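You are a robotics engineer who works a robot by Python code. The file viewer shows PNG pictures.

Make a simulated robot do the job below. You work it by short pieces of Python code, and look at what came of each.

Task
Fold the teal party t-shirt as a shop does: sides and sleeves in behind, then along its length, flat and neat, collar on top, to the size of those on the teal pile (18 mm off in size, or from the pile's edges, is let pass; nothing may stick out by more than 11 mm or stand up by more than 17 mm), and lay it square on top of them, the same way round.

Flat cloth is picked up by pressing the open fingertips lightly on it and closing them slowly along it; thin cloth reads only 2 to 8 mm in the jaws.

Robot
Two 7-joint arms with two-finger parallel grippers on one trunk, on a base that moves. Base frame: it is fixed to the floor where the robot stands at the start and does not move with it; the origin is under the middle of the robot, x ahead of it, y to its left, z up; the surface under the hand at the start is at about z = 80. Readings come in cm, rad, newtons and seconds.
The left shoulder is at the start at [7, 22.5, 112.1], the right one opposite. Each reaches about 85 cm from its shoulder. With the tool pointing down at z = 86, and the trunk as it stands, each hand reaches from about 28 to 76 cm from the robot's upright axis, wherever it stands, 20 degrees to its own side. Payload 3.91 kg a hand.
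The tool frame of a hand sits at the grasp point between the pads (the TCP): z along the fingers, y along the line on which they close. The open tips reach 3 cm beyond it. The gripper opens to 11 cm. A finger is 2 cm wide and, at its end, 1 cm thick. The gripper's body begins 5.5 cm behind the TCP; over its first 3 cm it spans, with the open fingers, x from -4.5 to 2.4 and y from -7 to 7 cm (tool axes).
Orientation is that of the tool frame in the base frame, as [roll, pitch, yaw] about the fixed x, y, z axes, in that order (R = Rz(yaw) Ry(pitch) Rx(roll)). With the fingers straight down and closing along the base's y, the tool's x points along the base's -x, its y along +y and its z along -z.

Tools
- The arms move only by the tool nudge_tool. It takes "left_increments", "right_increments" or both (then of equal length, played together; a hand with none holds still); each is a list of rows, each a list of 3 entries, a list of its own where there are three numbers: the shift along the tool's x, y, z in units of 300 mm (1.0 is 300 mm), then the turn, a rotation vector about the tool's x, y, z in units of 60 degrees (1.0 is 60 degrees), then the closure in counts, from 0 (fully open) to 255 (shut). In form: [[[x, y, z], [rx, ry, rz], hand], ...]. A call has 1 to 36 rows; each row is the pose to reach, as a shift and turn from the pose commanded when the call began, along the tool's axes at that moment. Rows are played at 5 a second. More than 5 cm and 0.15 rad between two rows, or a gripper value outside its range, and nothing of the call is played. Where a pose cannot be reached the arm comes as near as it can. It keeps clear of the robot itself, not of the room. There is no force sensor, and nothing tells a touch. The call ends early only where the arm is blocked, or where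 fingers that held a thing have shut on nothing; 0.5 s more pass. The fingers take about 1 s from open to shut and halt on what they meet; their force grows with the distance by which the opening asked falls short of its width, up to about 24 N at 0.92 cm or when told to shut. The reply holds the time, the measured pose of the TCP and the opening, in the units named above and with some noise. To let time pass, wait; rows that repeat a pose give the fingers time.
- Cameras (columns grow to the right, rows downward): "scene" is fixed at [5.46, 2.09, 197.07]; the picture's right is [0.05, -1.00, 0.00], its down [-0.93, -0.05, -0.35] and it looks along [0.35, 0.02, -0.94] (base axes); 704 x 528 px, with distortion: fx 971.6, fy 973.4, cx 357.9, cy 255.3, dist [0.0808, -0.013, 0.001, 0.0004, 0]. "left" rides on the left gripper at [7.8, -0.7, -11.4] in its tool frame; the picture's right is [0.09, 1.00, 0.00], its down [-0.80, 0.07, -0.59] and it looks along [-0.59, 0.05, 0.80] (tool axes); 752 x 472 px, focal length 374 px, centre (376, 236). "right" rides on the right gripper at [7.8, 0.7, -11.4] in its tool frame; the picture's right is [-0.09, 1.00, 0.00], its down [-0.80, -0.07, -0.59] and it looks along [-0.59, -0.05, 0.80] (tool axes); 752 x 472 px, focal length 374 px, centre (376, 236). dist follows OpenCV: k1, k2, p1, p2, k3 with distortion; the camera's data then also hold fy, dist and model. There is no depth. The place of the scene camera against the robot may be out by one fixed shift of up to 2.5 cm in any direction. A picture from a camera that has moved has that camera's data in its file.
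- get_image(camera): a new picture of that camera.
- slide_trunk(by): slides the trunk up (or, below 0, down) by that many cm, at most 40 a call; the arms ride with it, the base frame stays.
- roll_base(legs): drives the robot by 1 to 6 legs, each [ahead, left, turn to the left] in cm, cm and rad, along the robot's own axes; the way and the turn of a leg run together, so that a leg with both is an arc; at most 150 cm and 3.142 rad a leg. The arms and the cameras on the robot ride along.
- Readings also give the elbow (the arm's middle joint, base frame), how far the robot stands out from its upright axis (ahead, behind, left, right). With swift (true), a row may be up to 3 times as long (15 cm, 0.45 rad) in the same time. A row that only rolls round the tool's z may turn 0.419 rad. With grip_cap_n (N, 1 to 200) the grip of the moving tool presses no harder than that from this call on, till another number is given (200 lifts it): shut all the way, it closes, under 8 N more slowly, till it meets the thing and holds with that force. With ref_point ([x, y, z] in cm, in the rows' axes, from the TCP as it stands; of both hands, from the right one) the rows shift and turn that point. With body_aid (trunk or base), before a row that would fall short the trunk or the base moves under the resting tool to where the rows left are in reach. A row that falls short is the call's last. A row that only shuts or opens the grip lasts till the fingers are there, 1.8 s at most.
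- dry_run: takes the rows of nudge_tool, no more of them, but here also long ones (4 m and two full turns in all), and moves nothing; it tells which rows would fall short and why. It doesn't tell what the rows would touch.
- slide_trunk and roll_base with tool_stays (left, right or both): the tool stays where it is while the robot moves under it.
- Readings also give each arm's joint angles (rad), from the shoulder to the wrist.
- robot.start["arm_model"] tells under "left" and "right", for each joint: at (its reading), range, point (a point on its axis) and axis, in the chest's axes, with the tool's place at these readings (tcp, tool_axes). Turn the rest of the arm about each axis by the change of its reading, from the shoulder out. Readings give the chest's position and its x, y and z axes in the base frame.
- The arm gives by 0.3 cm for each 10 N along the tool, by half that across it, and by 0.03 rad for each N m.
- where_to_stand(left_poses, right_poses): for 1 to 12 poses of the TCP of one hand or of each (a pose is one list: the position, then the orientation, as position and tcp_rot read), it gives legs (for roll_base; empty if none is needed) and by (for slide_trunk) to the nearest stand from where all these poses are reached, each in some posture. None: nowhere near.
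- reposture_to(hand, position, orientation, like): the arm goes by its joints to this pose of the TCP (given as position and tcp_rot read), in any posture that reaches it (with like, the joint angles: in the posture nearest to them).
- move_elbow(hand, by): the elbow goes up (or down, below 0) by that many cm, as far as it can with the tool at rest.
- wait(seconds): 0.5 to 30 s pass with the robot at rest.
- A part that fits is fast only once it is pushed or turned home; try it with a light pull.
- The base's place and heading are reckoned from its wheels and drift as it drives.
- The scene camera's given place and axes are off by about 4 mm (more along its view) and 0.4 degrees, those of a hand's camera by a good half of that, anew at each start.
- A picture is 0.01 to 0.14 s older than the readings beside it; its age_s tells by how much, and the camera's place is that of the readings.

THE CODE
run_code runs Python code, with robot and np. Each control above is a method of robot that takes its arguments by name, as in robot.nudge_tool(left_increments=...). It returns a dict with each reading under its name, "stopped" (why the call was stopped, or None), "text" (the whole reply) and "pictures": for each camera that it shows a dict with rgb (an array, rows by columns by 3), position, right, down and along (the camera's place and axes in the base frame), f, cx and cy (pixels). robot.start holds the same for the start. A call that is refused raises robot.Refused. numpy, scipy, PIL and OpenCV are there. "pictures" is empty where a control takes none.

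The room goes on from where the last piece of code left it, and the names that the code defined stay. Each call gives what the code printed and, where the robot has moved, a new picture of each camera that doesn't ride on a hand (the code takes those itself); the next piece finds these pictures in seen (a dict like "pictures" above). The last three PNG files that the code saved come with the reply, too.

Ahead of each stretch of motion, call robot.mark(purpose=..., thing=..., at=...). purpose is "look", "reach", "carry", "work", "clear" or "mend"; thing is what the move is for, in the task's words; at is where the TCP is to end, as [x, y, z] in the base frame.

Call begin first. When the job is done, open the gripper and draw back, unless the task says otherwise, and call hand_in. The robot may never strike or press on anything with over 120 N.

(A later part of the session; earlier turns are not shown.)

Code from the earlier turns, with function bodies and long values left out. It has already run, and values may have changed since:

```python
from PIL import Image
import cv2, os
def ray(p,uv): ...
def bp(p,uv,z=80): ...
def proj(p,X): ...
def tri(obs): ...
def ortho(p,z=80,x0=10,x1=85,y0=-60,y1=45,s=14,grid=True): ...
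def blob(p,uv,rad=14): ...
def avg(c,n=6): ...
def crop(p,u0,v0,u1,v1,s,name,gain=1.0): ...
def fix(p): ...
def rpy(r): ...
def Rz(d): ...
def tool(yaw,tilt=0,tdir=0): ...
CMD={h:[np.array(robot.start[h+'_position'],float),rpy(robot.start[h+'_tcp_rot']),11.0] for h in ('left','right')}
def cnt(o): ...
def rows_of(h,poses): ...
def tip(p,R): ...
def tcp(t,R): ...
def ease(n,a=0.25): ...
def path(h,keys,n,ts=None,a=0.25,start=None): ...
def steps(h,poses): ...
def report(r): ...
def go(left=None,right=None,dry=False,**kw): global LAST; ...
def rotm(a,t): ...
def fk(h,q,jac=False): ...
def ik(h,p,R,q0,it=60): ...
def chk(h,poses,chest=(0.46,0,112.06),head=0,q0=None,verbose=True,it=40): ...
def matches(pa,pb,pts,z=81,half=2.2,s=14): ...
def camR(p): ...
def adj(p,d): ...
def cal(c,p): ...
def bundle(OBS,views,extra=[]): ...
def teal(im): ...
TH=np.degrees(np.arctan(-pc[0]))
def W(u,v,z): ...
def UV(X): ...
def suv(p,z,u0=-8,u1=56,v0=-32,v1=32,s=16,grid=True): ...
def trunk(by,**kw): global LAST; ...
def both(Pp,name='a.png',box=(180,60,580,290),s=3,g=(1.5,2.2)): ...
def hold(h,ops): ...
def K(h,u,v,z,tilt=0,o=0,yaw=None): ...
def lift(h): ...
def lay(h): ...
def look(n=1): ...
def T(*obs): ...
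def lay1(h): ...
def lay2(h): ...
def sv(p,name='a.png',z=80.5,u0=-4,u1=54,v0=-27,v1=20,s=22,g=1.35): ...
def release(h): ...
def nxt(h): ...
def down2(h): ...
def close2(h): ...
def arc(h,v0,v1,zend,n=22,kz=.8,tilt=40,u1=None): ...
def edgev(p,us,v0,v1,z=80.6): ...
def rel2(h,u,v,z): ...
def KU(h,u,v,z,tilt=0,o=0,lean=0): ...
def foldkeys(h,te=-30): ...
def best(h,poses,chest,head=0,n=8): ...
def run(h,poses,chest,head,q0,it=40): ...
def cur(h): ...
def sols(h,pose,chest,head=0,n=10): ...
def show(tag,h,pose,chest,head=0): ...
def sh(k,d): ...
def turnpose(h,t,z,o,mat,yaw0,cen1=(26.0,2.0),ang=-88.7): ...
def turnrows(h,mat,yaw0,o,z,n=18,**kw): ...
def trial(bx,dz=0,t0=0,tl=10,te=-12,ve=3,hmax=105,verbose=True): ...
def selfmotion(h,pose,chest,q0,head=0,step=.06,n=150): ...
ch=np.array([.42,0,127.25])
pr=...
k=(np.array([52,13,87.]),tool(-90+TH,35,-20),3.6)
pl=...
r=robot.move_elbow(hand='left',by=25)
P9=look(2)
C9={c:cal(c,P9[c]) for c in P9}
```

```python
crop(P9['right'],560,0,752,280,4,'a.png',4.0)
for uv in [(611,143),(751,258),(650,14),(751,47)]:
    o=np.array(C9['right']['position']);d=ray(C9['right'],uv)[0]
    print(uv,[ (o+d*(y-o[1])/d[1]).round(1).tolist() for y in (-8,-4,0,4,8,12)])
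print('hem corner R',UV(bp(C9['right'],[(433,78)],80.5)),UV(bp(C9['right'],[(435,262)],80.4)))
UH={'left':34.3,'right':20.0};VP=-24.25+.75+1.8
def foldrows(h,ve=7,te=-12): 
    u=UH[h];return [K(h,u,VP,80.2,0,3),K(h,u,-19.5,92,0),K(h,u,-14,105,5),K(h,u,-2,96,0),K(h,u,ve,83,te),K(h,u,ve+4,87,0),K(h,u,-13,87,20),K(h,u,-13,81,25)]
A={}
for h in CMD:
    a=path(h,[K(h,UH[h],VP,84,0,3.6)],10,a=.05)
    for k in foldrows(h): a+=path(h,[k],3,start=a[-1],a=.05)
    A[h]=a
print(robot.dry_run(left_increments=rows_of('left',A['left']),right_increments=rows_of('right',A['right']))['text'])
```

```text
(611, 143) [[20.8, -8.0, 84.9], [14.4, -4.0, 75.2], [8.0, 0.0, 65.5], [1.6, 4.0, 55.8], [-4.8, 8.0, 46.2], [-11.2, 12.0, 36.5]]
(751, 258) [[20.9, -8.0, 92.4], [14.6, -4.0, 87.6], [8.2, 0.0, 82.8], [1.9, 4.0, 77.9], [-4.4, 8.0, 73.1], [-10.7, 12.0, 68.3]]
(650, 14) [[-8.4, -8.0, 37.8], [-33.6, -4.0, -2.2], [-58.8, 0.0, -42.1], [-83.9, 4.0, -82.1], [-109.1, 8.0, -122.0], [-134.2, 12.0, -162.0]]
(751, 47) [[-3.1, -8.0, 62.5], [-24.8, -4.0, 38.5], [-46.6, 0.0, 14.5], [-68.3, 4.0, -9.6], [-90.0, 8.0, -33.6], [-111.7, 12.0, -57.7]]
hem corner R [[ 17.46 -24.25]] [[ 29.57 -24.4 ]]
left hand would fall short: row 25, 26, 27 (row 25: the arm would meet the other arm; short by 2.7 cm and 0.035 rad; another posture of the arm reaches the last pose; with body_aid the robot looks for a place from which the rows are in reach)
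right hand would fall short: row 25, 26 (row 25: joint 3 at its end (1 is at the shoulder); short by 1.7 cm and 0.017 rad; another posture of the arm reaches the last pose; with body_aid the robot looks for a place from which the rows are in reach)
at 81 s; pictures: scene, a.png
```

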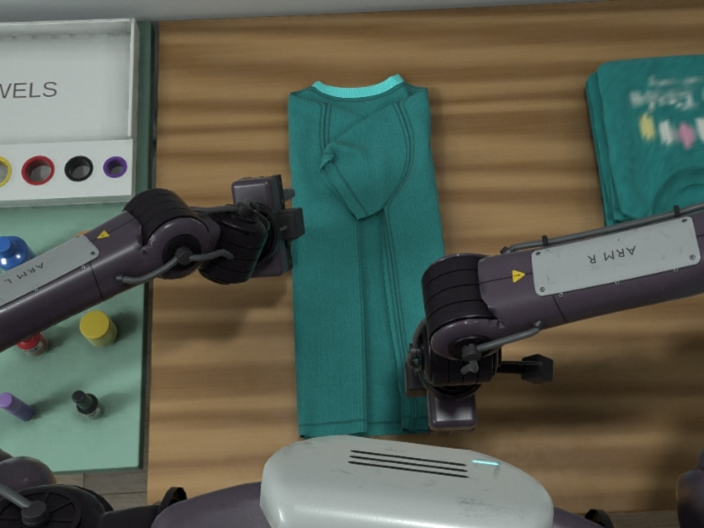

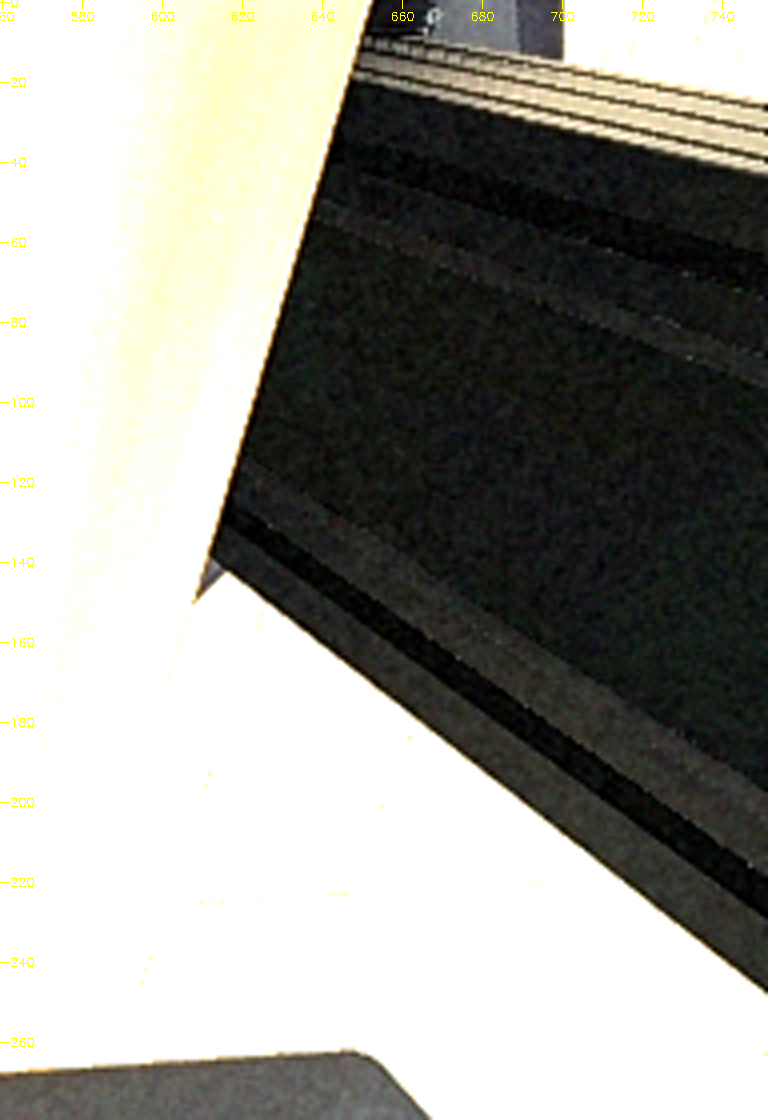

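```python
for uv in [(637,50),(751,95)]:
    o=np.array(C9['right']['position']);d=ray(C9['right'],uv)[0]
    print(uv,[ (o+d*(y-o[1])/d[1]).round(1).tolist() for y in (-8,-7,-6,-5,-4)])
def tryfold(ve,te,vl,hl,tl=5):
    A={}
    for h in CMD:
        u=UH[h];a=path(h,[K(h,UH[h],VP,84,0,3.6)],10,a=.05)
        for k in [K(h,u,VP,80.2,0,3),K(h,u,(VP+vl)/2,93,tl/2),K(h,u,vl,hl,tl),K(h,u,(ve+vl)/2+2,96,0),K(h,u,ve,83,te),K(h,u,ve+4,84,te/2),K(h,u,-13,87,20),K(h,u,ve-20,81,25)]: a+=path(h,[k],3,start=a[-1],a=.05)
        A[h]=a
    print((ve,te,vl,hl),robot.dry_run(left_increments=rows_of('left',A['left']),right_increments=rows_of('right',A['right']))['text'])
for a in [(7,0,-14,105),(4,-10,-16,106),(2,-12,-17,107),(0,-20,-18,108),(2,-20,-17,107,0)]: tryfold(*a)
```

```text
(637, 50) [[8.3, -8.0, 64.5], [4.7, -7.0, 58.8], [1.1, -6.0, 53.1], [-2.5, -5.0, 47.4], [-6.1, -4.0, 41.8]]
(751, 95) [[9.0, -8.0, 77.6], [5.5, -7.0, 74.0], [2.0, -6.0, 70.4], [-1.5, -5.0, 66.8], [-5.0, -4.0, 63.3]]
(7, 0, -14, 105) every row is in reach
(4, -10, -16, 106) every row is in reach
(2, -12, -17, 107) every row is in reach
(0, -20, -18, 108) every row is in reach
(2, -20, -17, 107) left hand would fall short: row 25 (row 25: the arm would meet the other arm; short by 1.8 cm and 0.035 rad; another posture of the arm reaches the last pose; with body_aid the robot looks for a place from which the rows are in reach)
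right hand would fall short: row 25, 26 (row 25: the arm would meet the other arm; short by 1.8 cm and 0.035 rad; another posture of the arm reaches the last pose; with body_aid the robot looks for a place from which the rows are in reach)
at 81 s; pictures: scene
```

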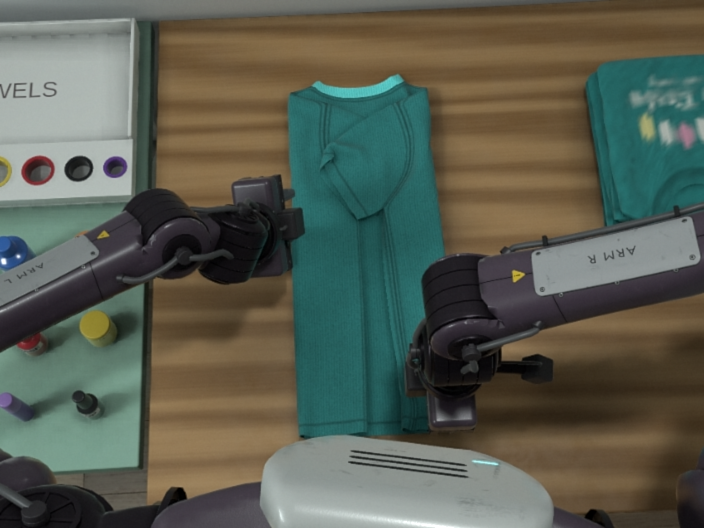

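```python
pl=path('left',[K('left',35.5,-12,85.5,12,3.6),K('left',UH['left'],VP,83.2,0,3.6)],14,a=.25);pr=path('right',[K('right',UH['right'],VP,83.2,0,3.6)],14)
r=go(pl,pr,dry=True)
if 'every row' in r['text']:
    go(pl,pr)
    P9={c:avg(c,3) for c in ('left','right')};C9={c:cal(c,P9[c]) for c in P9}
    Image.fromarray(np.clip(np.hstack([suv(C9['left'],80.6,26,42,-28,-12,36),suv(C9['right'],80.6,12,28,-28,-12,36)])*1.7,0,255).astype(np.uint8)).save('s.png');both(P9,g=(1.6,2))
```

```text
left max step [2.2  0.06]
right max step [0.21 0.  ]
every row is in reach
t 85.2 stopped None
left [28.71  7.52 86.26] err [-0.09 -0.03  0.06] rot err [ 0.15  0.22 -0.09] open 3.5 q [1.335, 0.48, -1.902, 2.108, -1.295, -0.403, 1.707] elbow [33.6, 34.7, 120.3]
right [30.17 -6.62 86.33] err [-0.06  0.06  0.13] rot err [ 0.12 -0.08 -0.  ] open 3.55 q [1.538, 0.374, -2.093, 2.086, -1.108, -0.286, 1.553] elbow [35.5, -31.8, 125.4]
[]
at 85 s; pictures: scene, s.png, a.png
```

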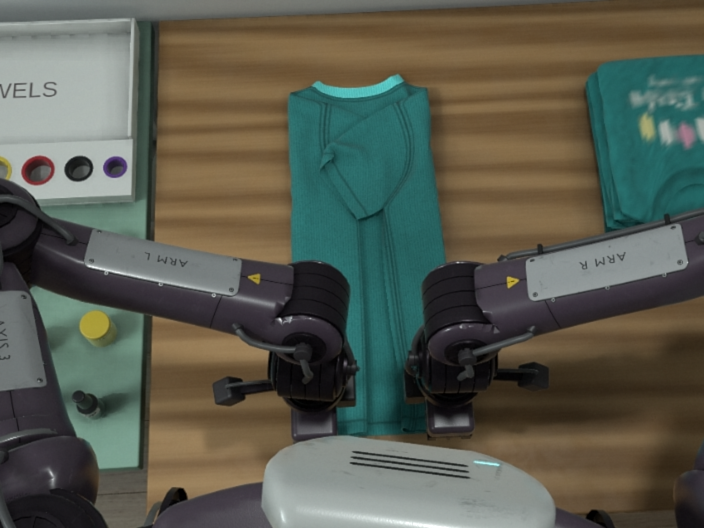

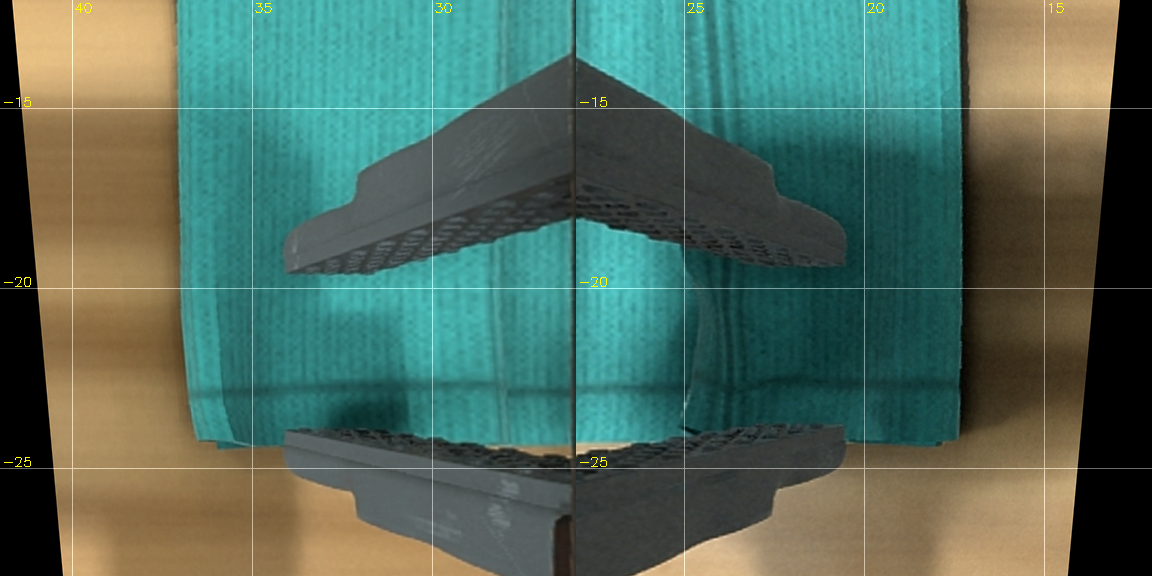

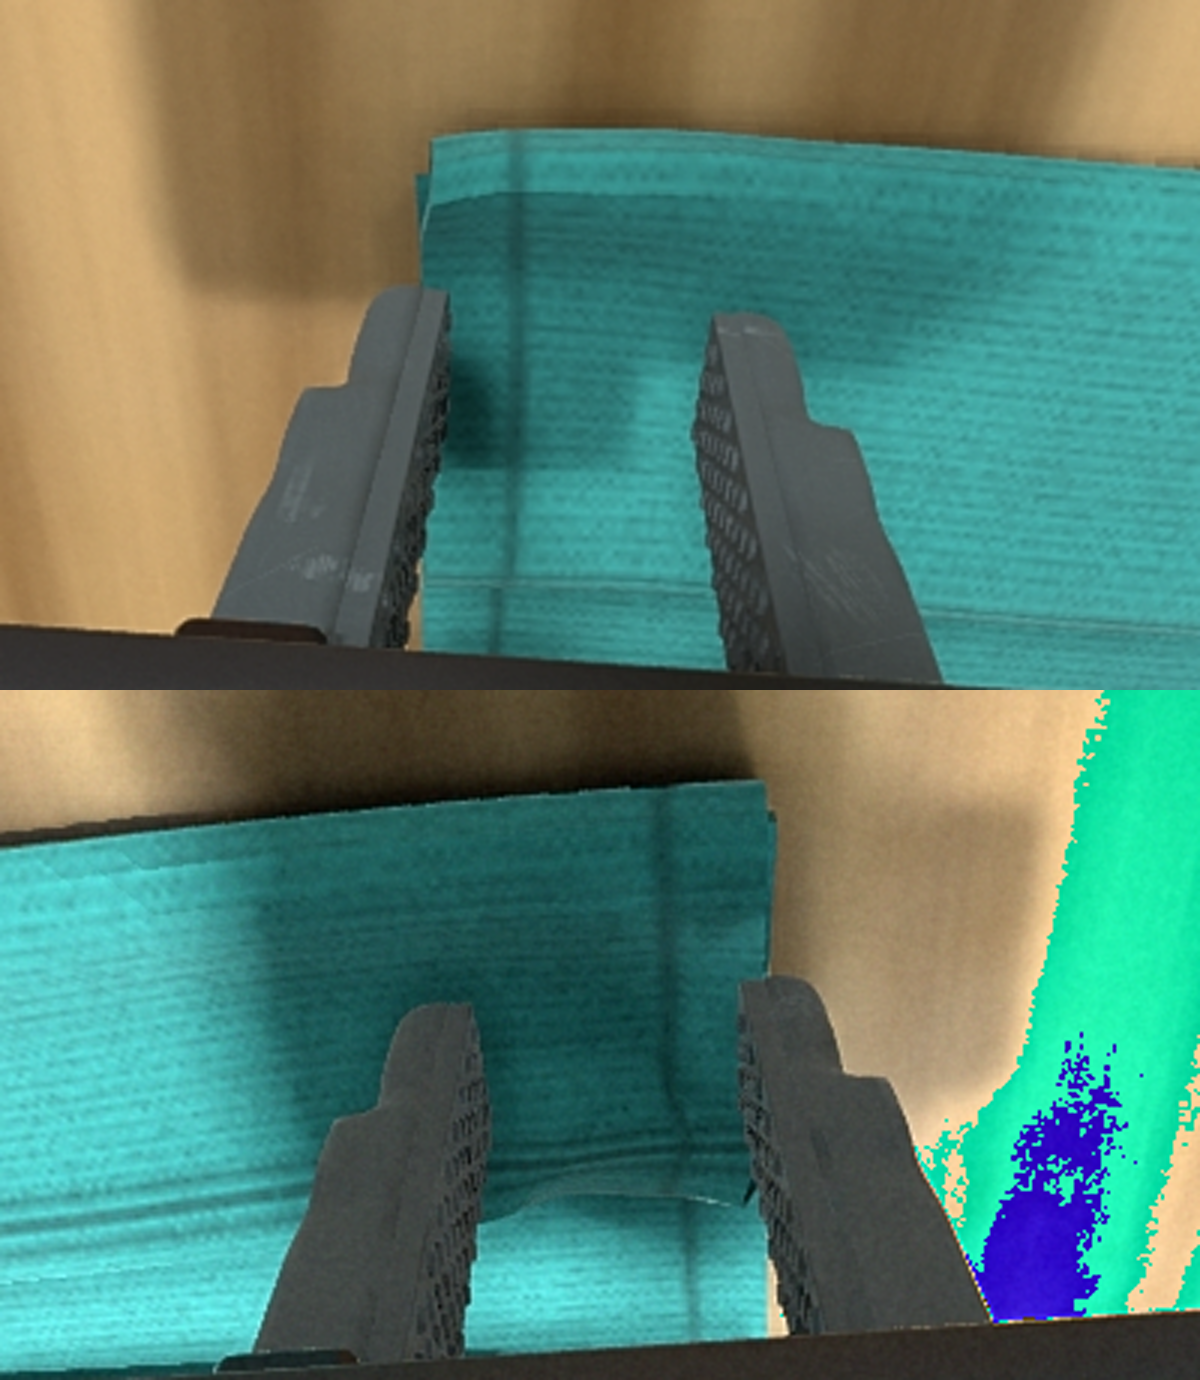

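```python
def both(Pp,name='a.png',box=(180,60,580,290),s=3,g=(1.5,1.9)):
    ims=[cv2.resize(np.clip(Pp[h]['rgb'][box[1]:box[3],box[0]:box[2]].astype(float)*gg,0,255).astype(np.uint8),None,fx=s,fy=s,interpolation=cv2.INTER_CUBIC) for h,gg in zip(('left','right'),g)]
    Image.fromarray(np.vstack(ims)).save(name)
A={}
for h in CMD:
    a=path(h,[K(h,UH[h],VP,80.15,0,3.6)],5);a.append(K(h,UH[h],VP,80.13,0,3.6))
    a+=[K(h,UH[h],VP+.04*(i+1),80.15,0,o) for i,o in enumerate([3.2,2.8,2.4,2.0,1.6,1.25,0,0,0])];A[h]=a
go(A['left'],A['right'])
P9={c:avg(c,2) for c in ('left','right')};both(P9)
```

```text
t 94.2 stopped None
left [28.93  7.52 83.48] err [-0.23 -0.07  0.33] rot err [ 0.11  0.1  -0.21] open 0.79 q [1.335, 0.452, -1.993, 2.042, -1.189, -0.424, 1.649] elbow [33.8, 34.0, 120.0]
right [30.43 -6.54 83.44] err [-0.15  0.1   0.29] rot err [-0.1 -0.1 -0. ] open 0.24 q [1.475, 0.353, -2.126, 2.005, -1.063, -0.325, 1.496] elbow [35.5, -31.3, 123.5]
[]
at 94 s; pictures: scene, a.png
```

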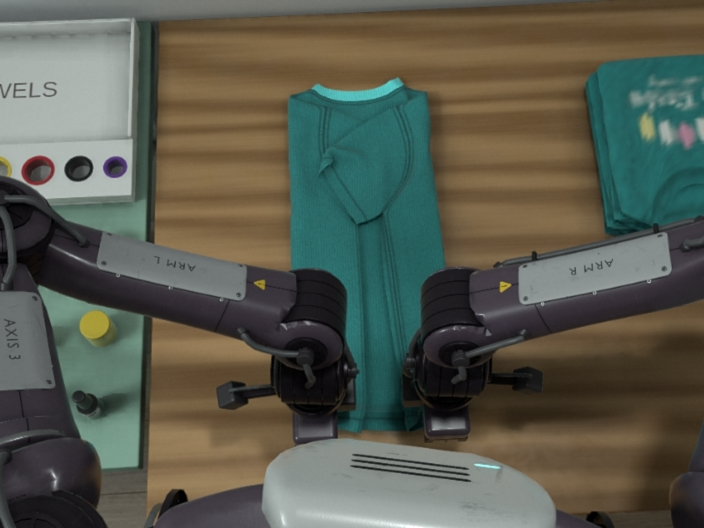

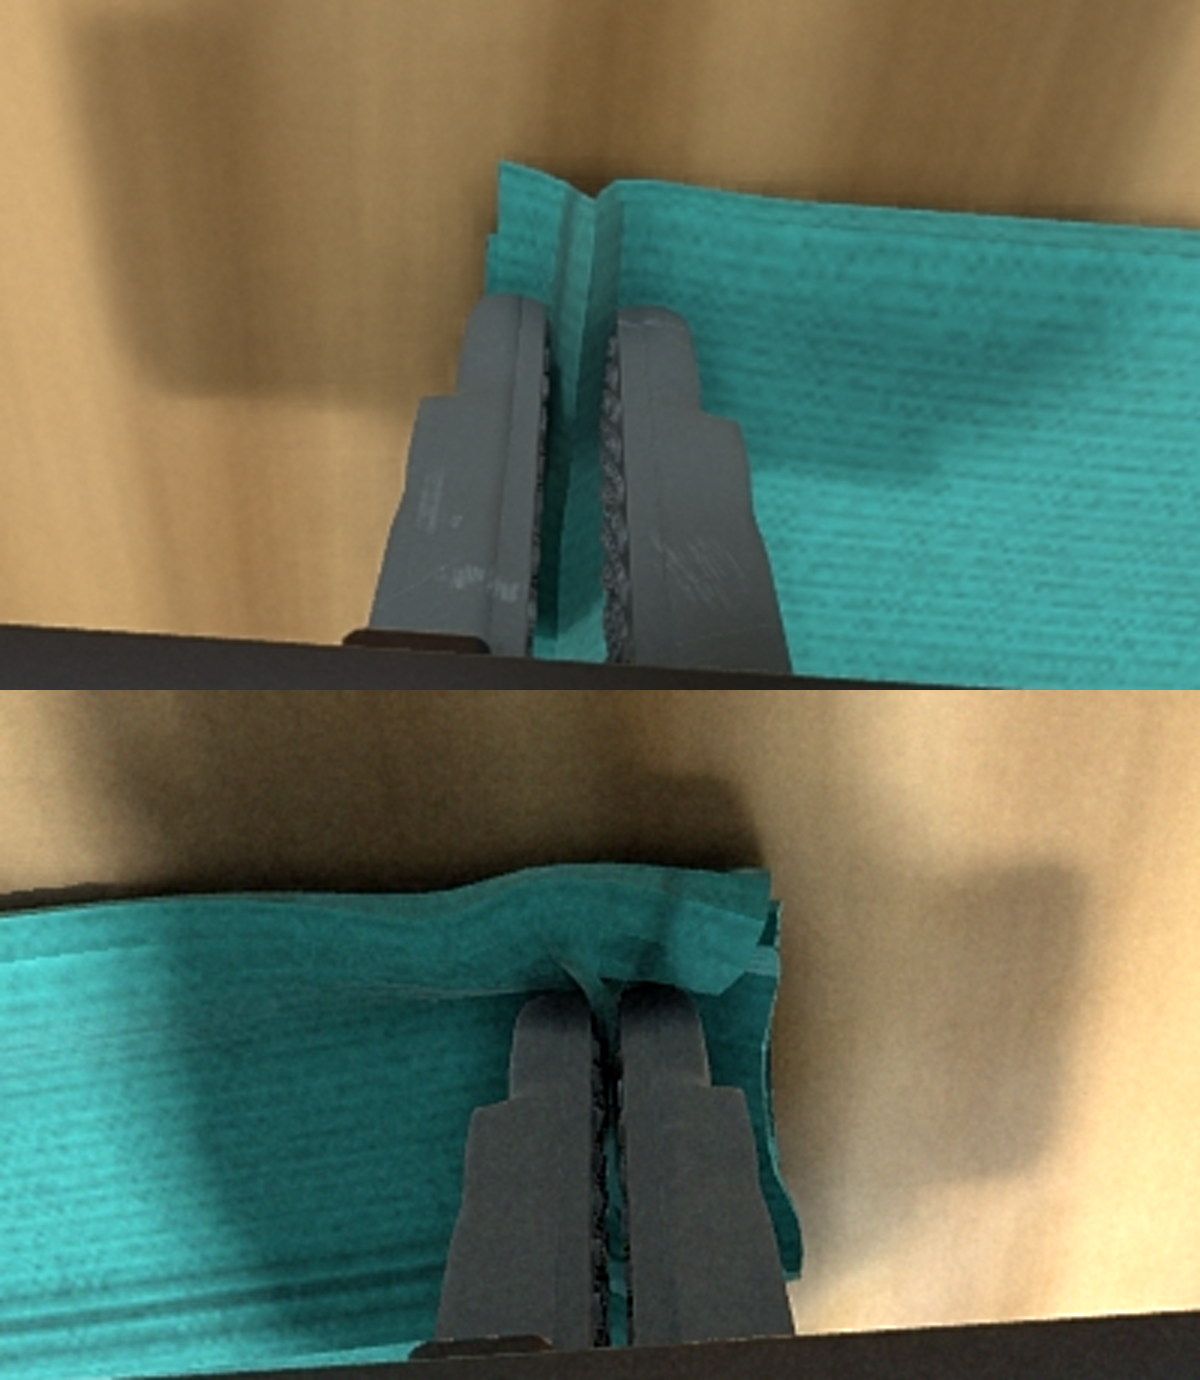

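```python
robot.mark(purpose='mend',thing='teal party t-shirt: right hem corner, take all layers',at=CMD['right'][0].tolist())
a=[K('right',UH['right'],VP+.36-.12*(i+1),80.15+.02*i,0,o) for i,o in enumerate([1.3,2.1,2.9,3.6])]
go(None,a)
P9={c:avg(c,2) for c in ('left','right')};both(P9)
```

```text
t 95.2 stopped None
left [28.94  7.52 83.48] err [-0.22 -0.07  0.33] rot err [ 0.16  0.11 -0.21] open 0.79 q [1.335, 0.45, -1.993, 2.042, -1.189, -0.422, 1.649] elbow [33.8, 33.9, 120.0]
right [30.13 -6.59 83.47] err [0.02 0.1  0.26] rot err [-0.09 -0.22 -0.  ] open 3.48 q [1.475, 0.354, -2.128, 2.016, -1.063, -0.333, 1.503] elbow [35.5, -31.3, 123.5]
[]
at 95 s; pictures: scene, a.png
```

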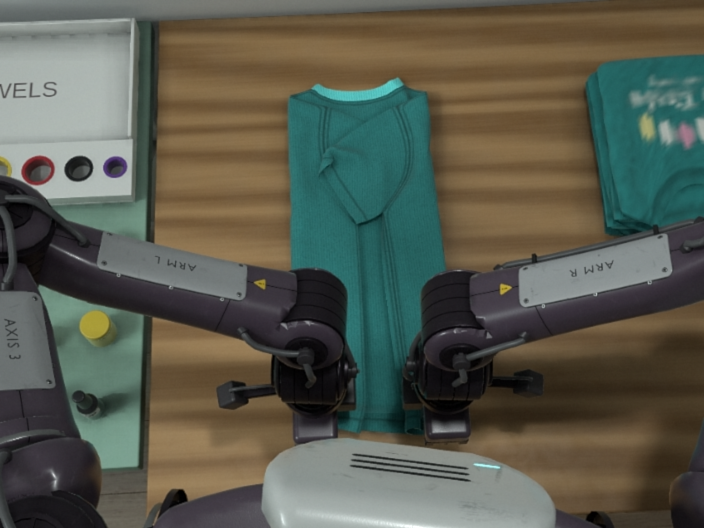

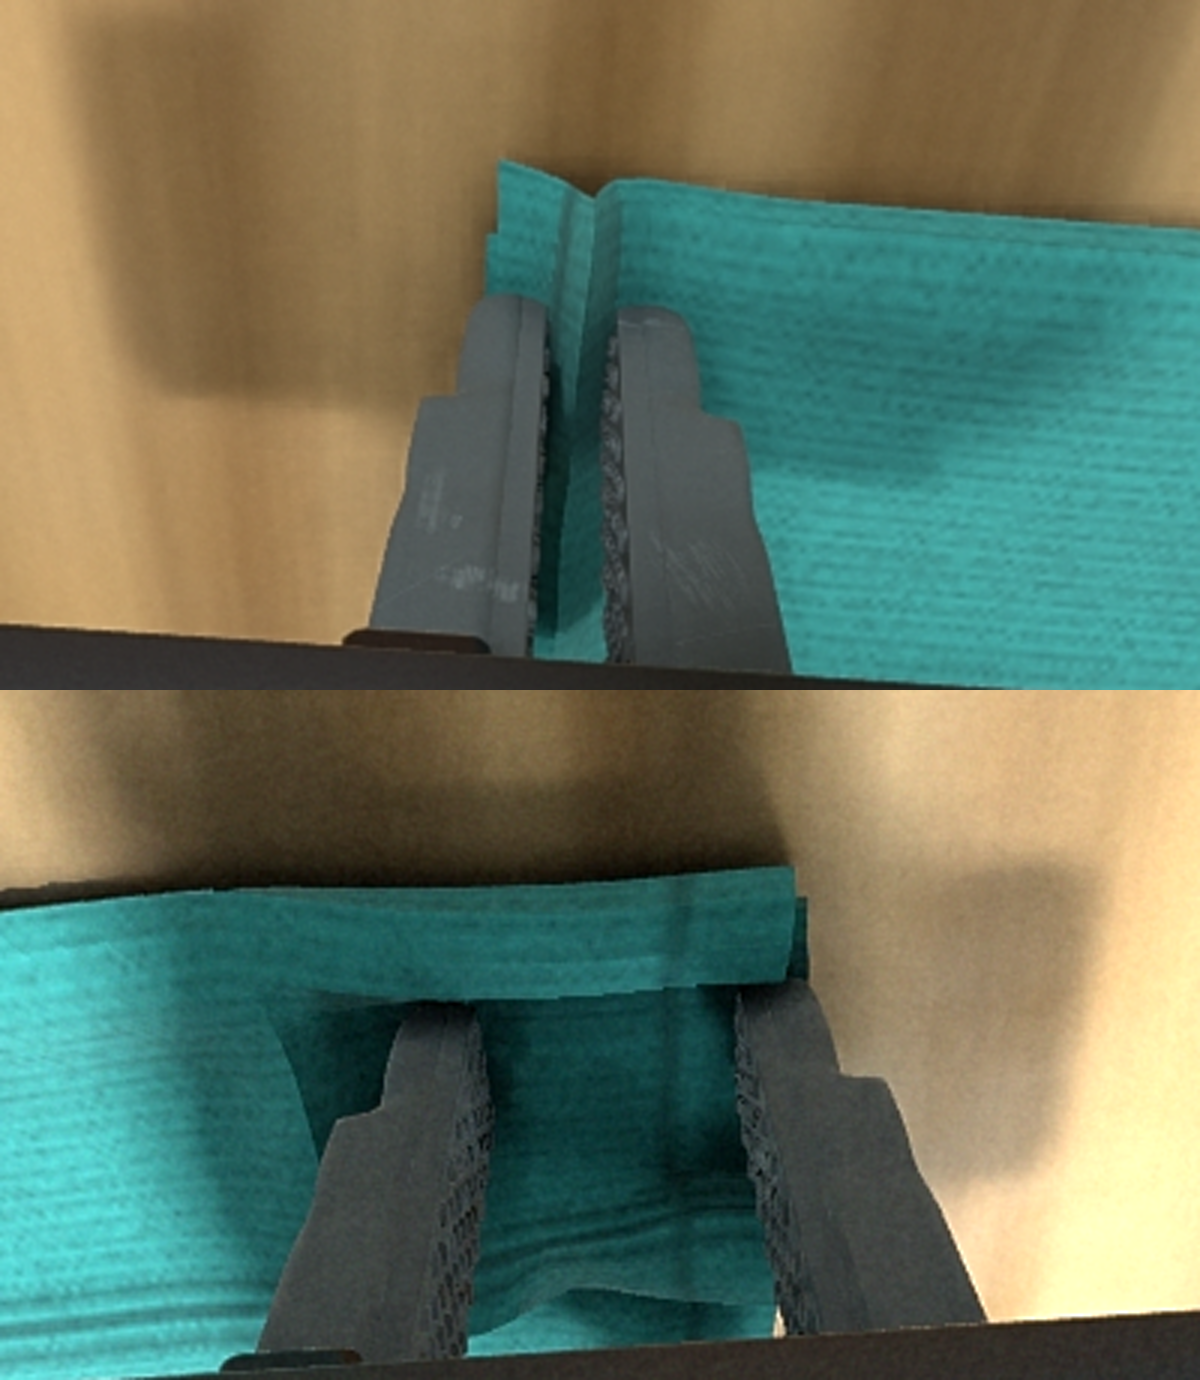

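```python
C9={c:cal(c,P9[c]) for c in P9}
print('side edge',UV(bp(C9['right'],[(444,119),(380,125),(250,125)],80.9)),'hem',UV(bp(C9['right'],[(448,135)],80.3)))
UH['right']=18.7;u=UH['right']
a=[K('right',20,VP,81.0,0,3.6),K('right',19.9,VP,82.0,0,3.6),K('right',19.3,VP,82.5,0,3.6),K('right',u,VP,82.2,0,3.6),K('right',u,VP,81.3,0,3.6),K('right',u,VP,80.5,0,3.6),K('right',u,VP,80.05,0,3.6)]
go(None,a)
P9={c:avg(c,2) for c in ('left','right')};both(P9)
```

```text
side edge [[ 17.6  -24.22]
 [ 17.62 -21.8 ]
 [ 17.18 -16.85]] hem [[ 18.49 -24.48]]
t 96.8 stopped None
left [28.94  7.51 83.49] err [-0.22 -0.08  0.34] rot err [ 0.16  0.11 -0.21] open 0.79 q [1.335, 0.45, -1.995, 2.04, -1.189, -0.424, 1.649] elbow [33.8, 33.9, 120.0]
right [30.21 -7.93 83.44] err [-0.14  0.04  0.39] rot err [-0.1  -0.1   0.06] open 3.55 q [1.487, 0.394, -2.15, 2.035, -1.042, -0.337, 1.471] elbow [35.1, -32.5, 123.9]
[]
at 97 s; pictures: scene, a.png
```

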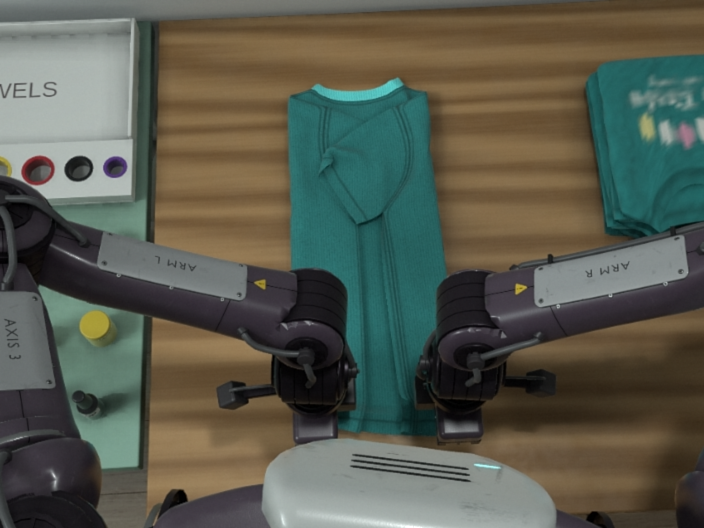

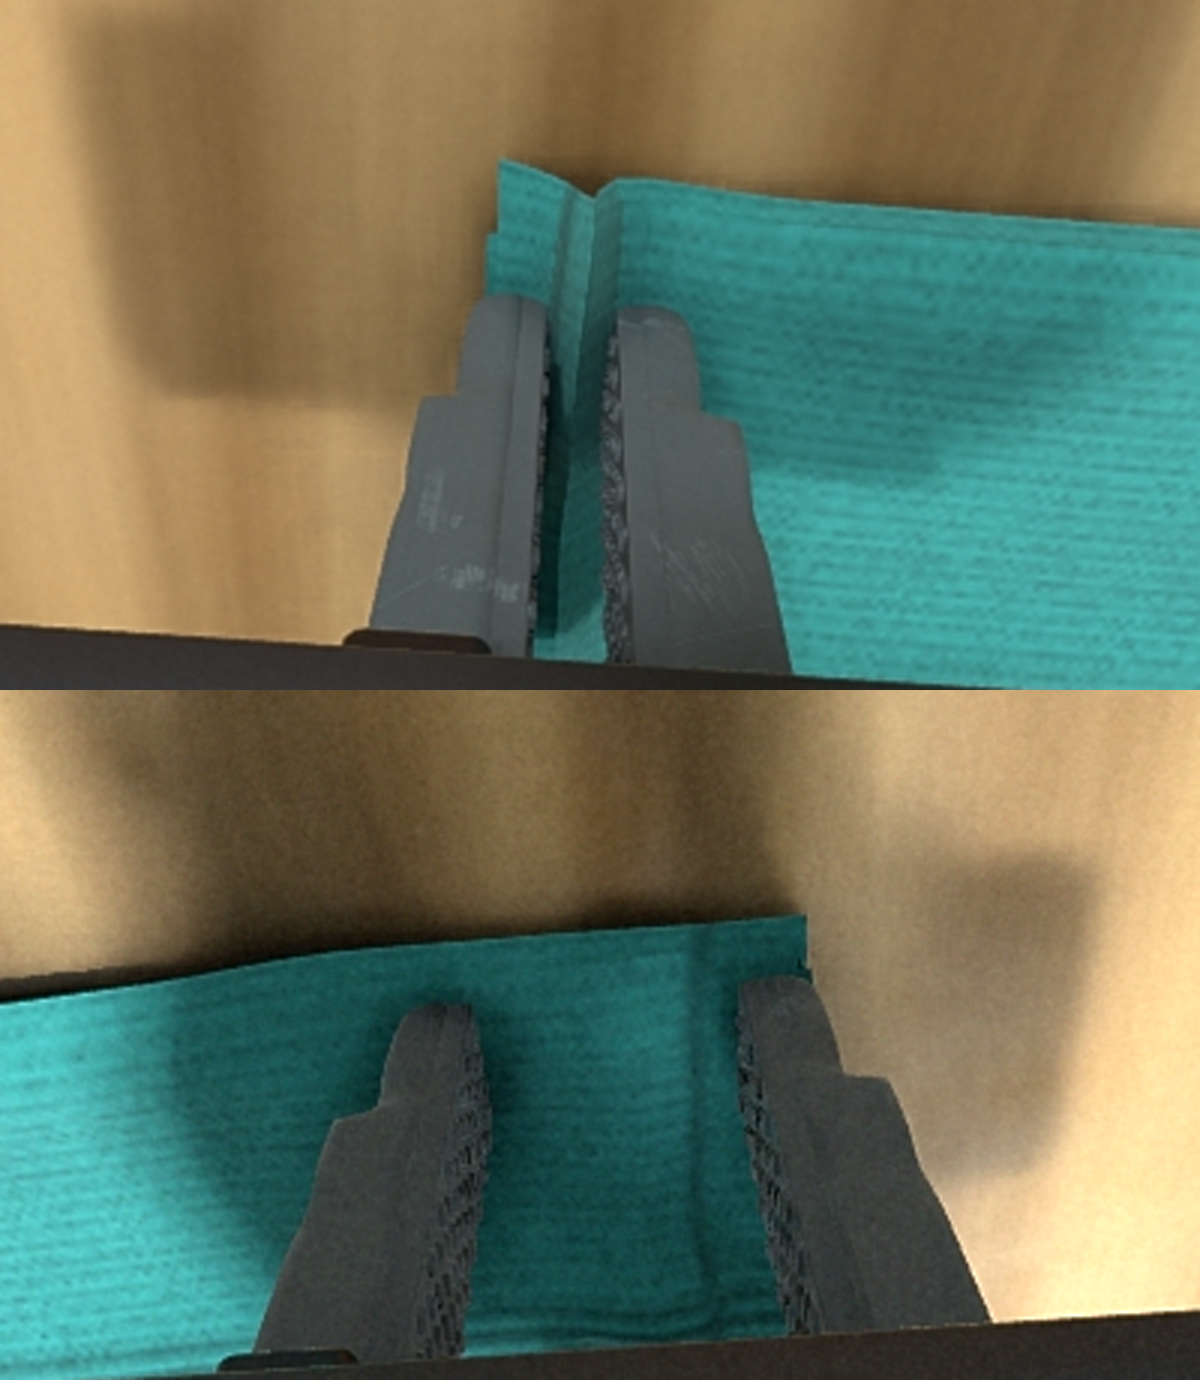

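```python
a=[K('right',UH['right'],VP+.11*min(i+1,4)-.03*i*(i>3),80.05-.02*(i%2),0,o) for i,o in enumerate([3.1,2.6,2.1,1.6,1.25,0,0])]
go(None,a)
P9={c:avg(c,2) for c in ('left','right')};both(P9)
```

```text
t 103.1 stopped None
left [28.94  7.52 83.48] err [-0.22 -0.07  0.33] rot err [ 0.16  0.11 -0.21] open 0.79 q [1.335, 0.45, -1.993, 2.04, -1.189, -0.424, 1.649] elbow [33.8, 33.9, 120.0]
right [30.51 -7.86 83.44] err [-0.1   0.08  0.39] rot err [ 0.18 -0.07  0.17] open 0.46 q [1.487, 0.4, -2.147, 2.028, -1.038, -0.332, 1.459] elbow [35.1, -32.6, 123.9]
[]
at 103 s; pictures: scene, a.png
```

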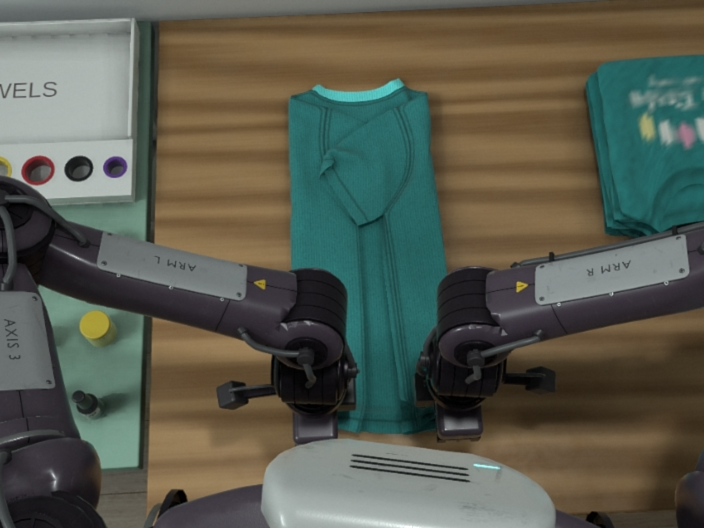

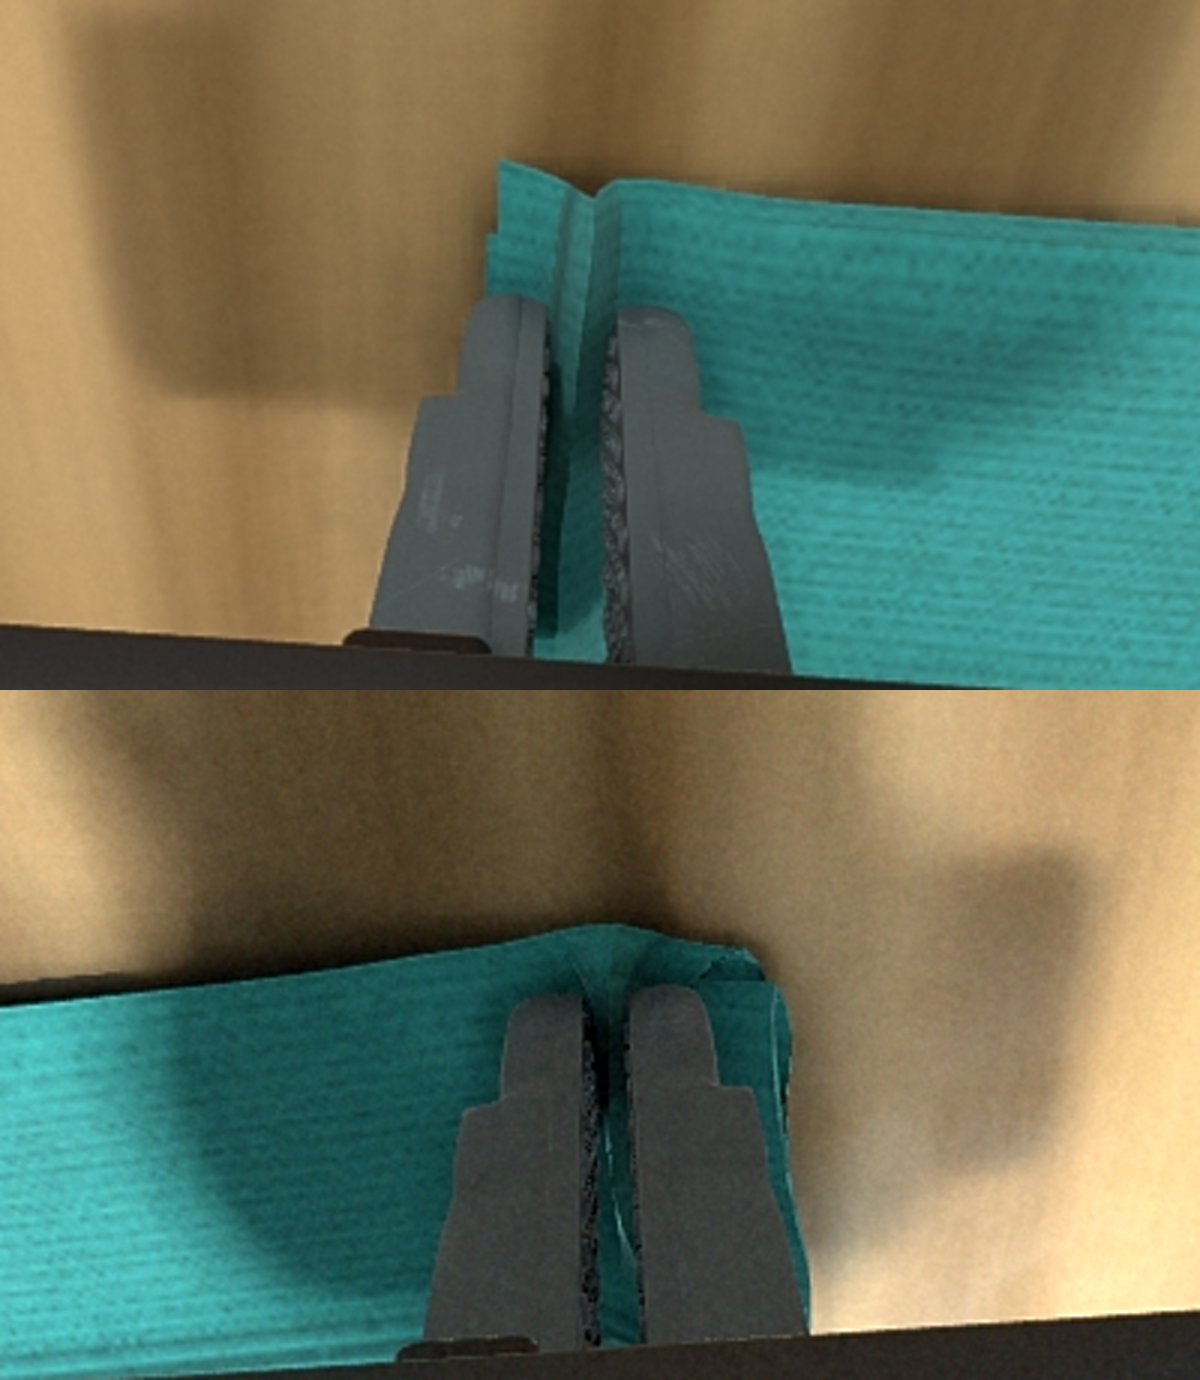

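```python
def up3(h): u=UH[h];return [K(h,u,-21,84,0),K(h,u,-19.5,93,2),K(h,u,-16,105.5,3)]
A={h:path(h,up3(h),18,a=.25) for h in CMD}
r=go(A['left'],A['right'],dry=True)
if 'every row' in r['text']:
    robot.mark(purpose='work',thing='teal party t-shirt: fold along its length',at=K('left',UH['left'],3,83,-10)[0].tolist())
    go(A['left'],A['right'])
    P10=look(2);C10={c:cal(c,P10[c]) for c in P10};sv(C10['scene'],'s.png',u0=8,u1=46,v0=-30,v1=30,s=18)
```

```text
left max step [1.83 0.01]
right max step [1.84 0.01]
every row is in reach
t 107.7 stopped None
left [ 34.23   8.1  108.53] err [-0.09 -0.    0.03] rot err [-0.14  0.2  -0.09] open 0.6 q [2.21, 0.522, -1.894, 2.293, -1.225, 0.367, 1.852] elbow [29.0, 35.8, 142.8]
right [ 35.68  -7.4  108.54] err [-0.19  0.02  0.04] rot err [ 0.13 -0.17 -0.23] open 0.22 q [2.187, 0.504, -1.892, 2.239, -1.23, 0.354, 1.621] elbow [29.5, -35.3, 142.5]
[]
at 108 s; pictures: scene, h.png, s.png
```

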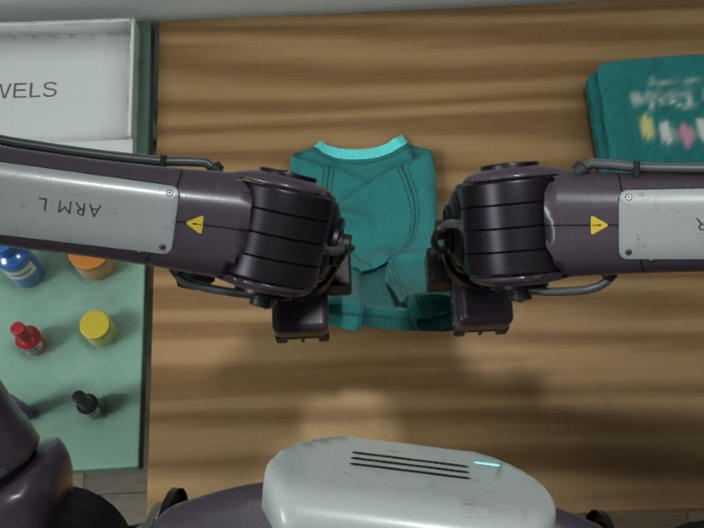

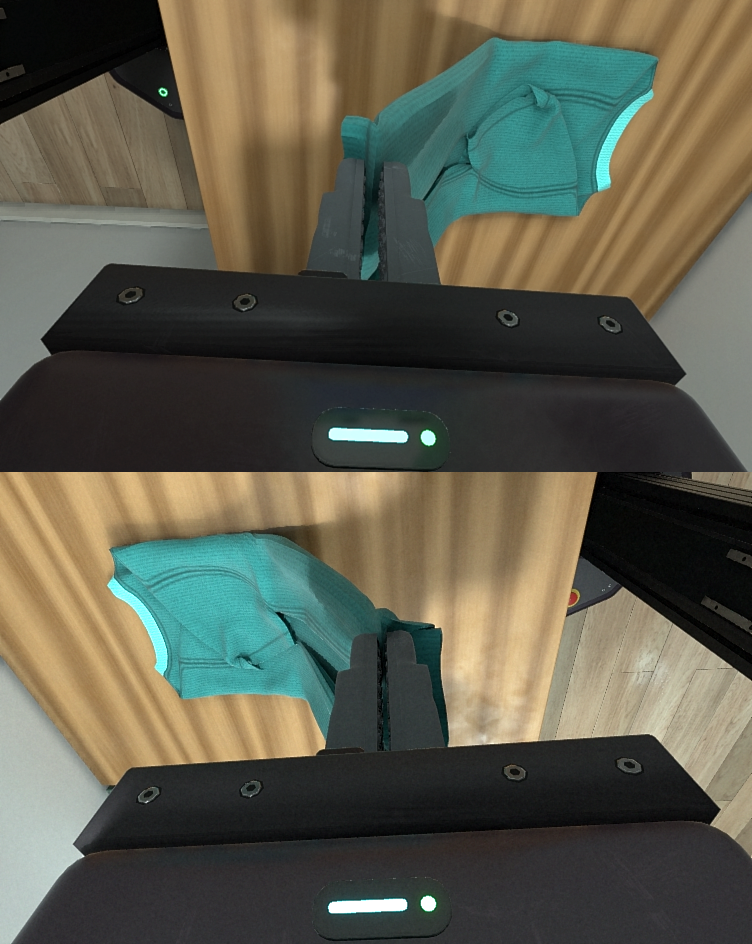

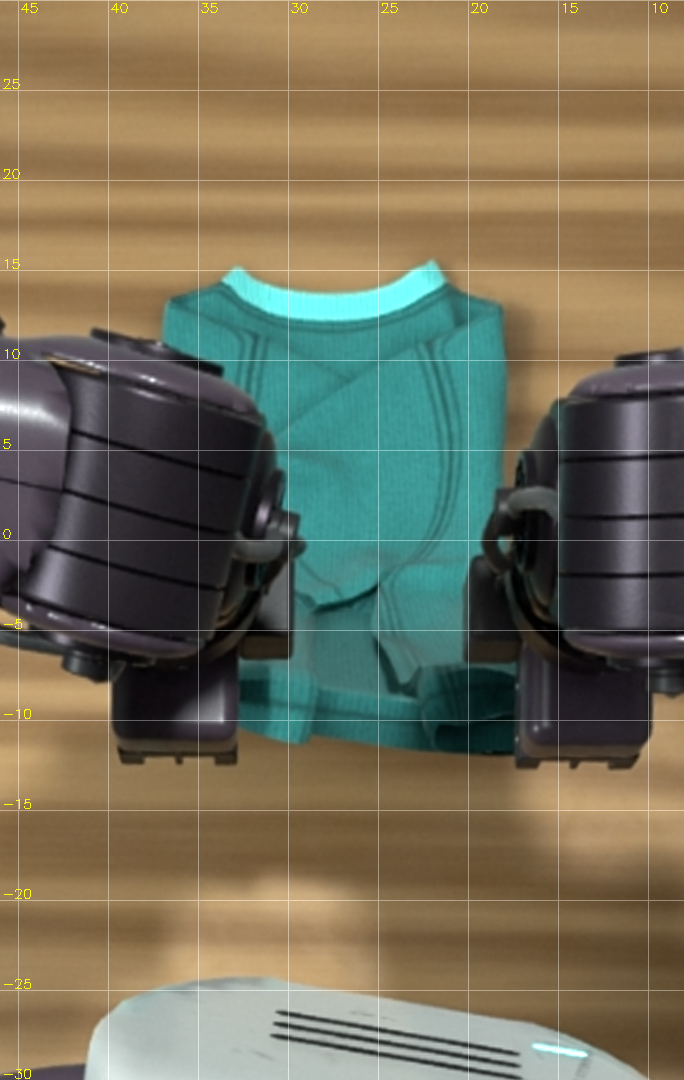

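```python
P10={c:avg(c,4) for c in P10};C10={c:cal(c,P10[c]) for c in P10}
crop(P10['left'],320,20,680,280,4,'a.png',1.6);crop(P10['right'],90,40,470,290,4,'b.png',1.6);crop(P10['scene'],270,120,520,350,5,'c.png',1.6)
```

```text
at 108 s; pictures: a.png, b.png, c.png
```

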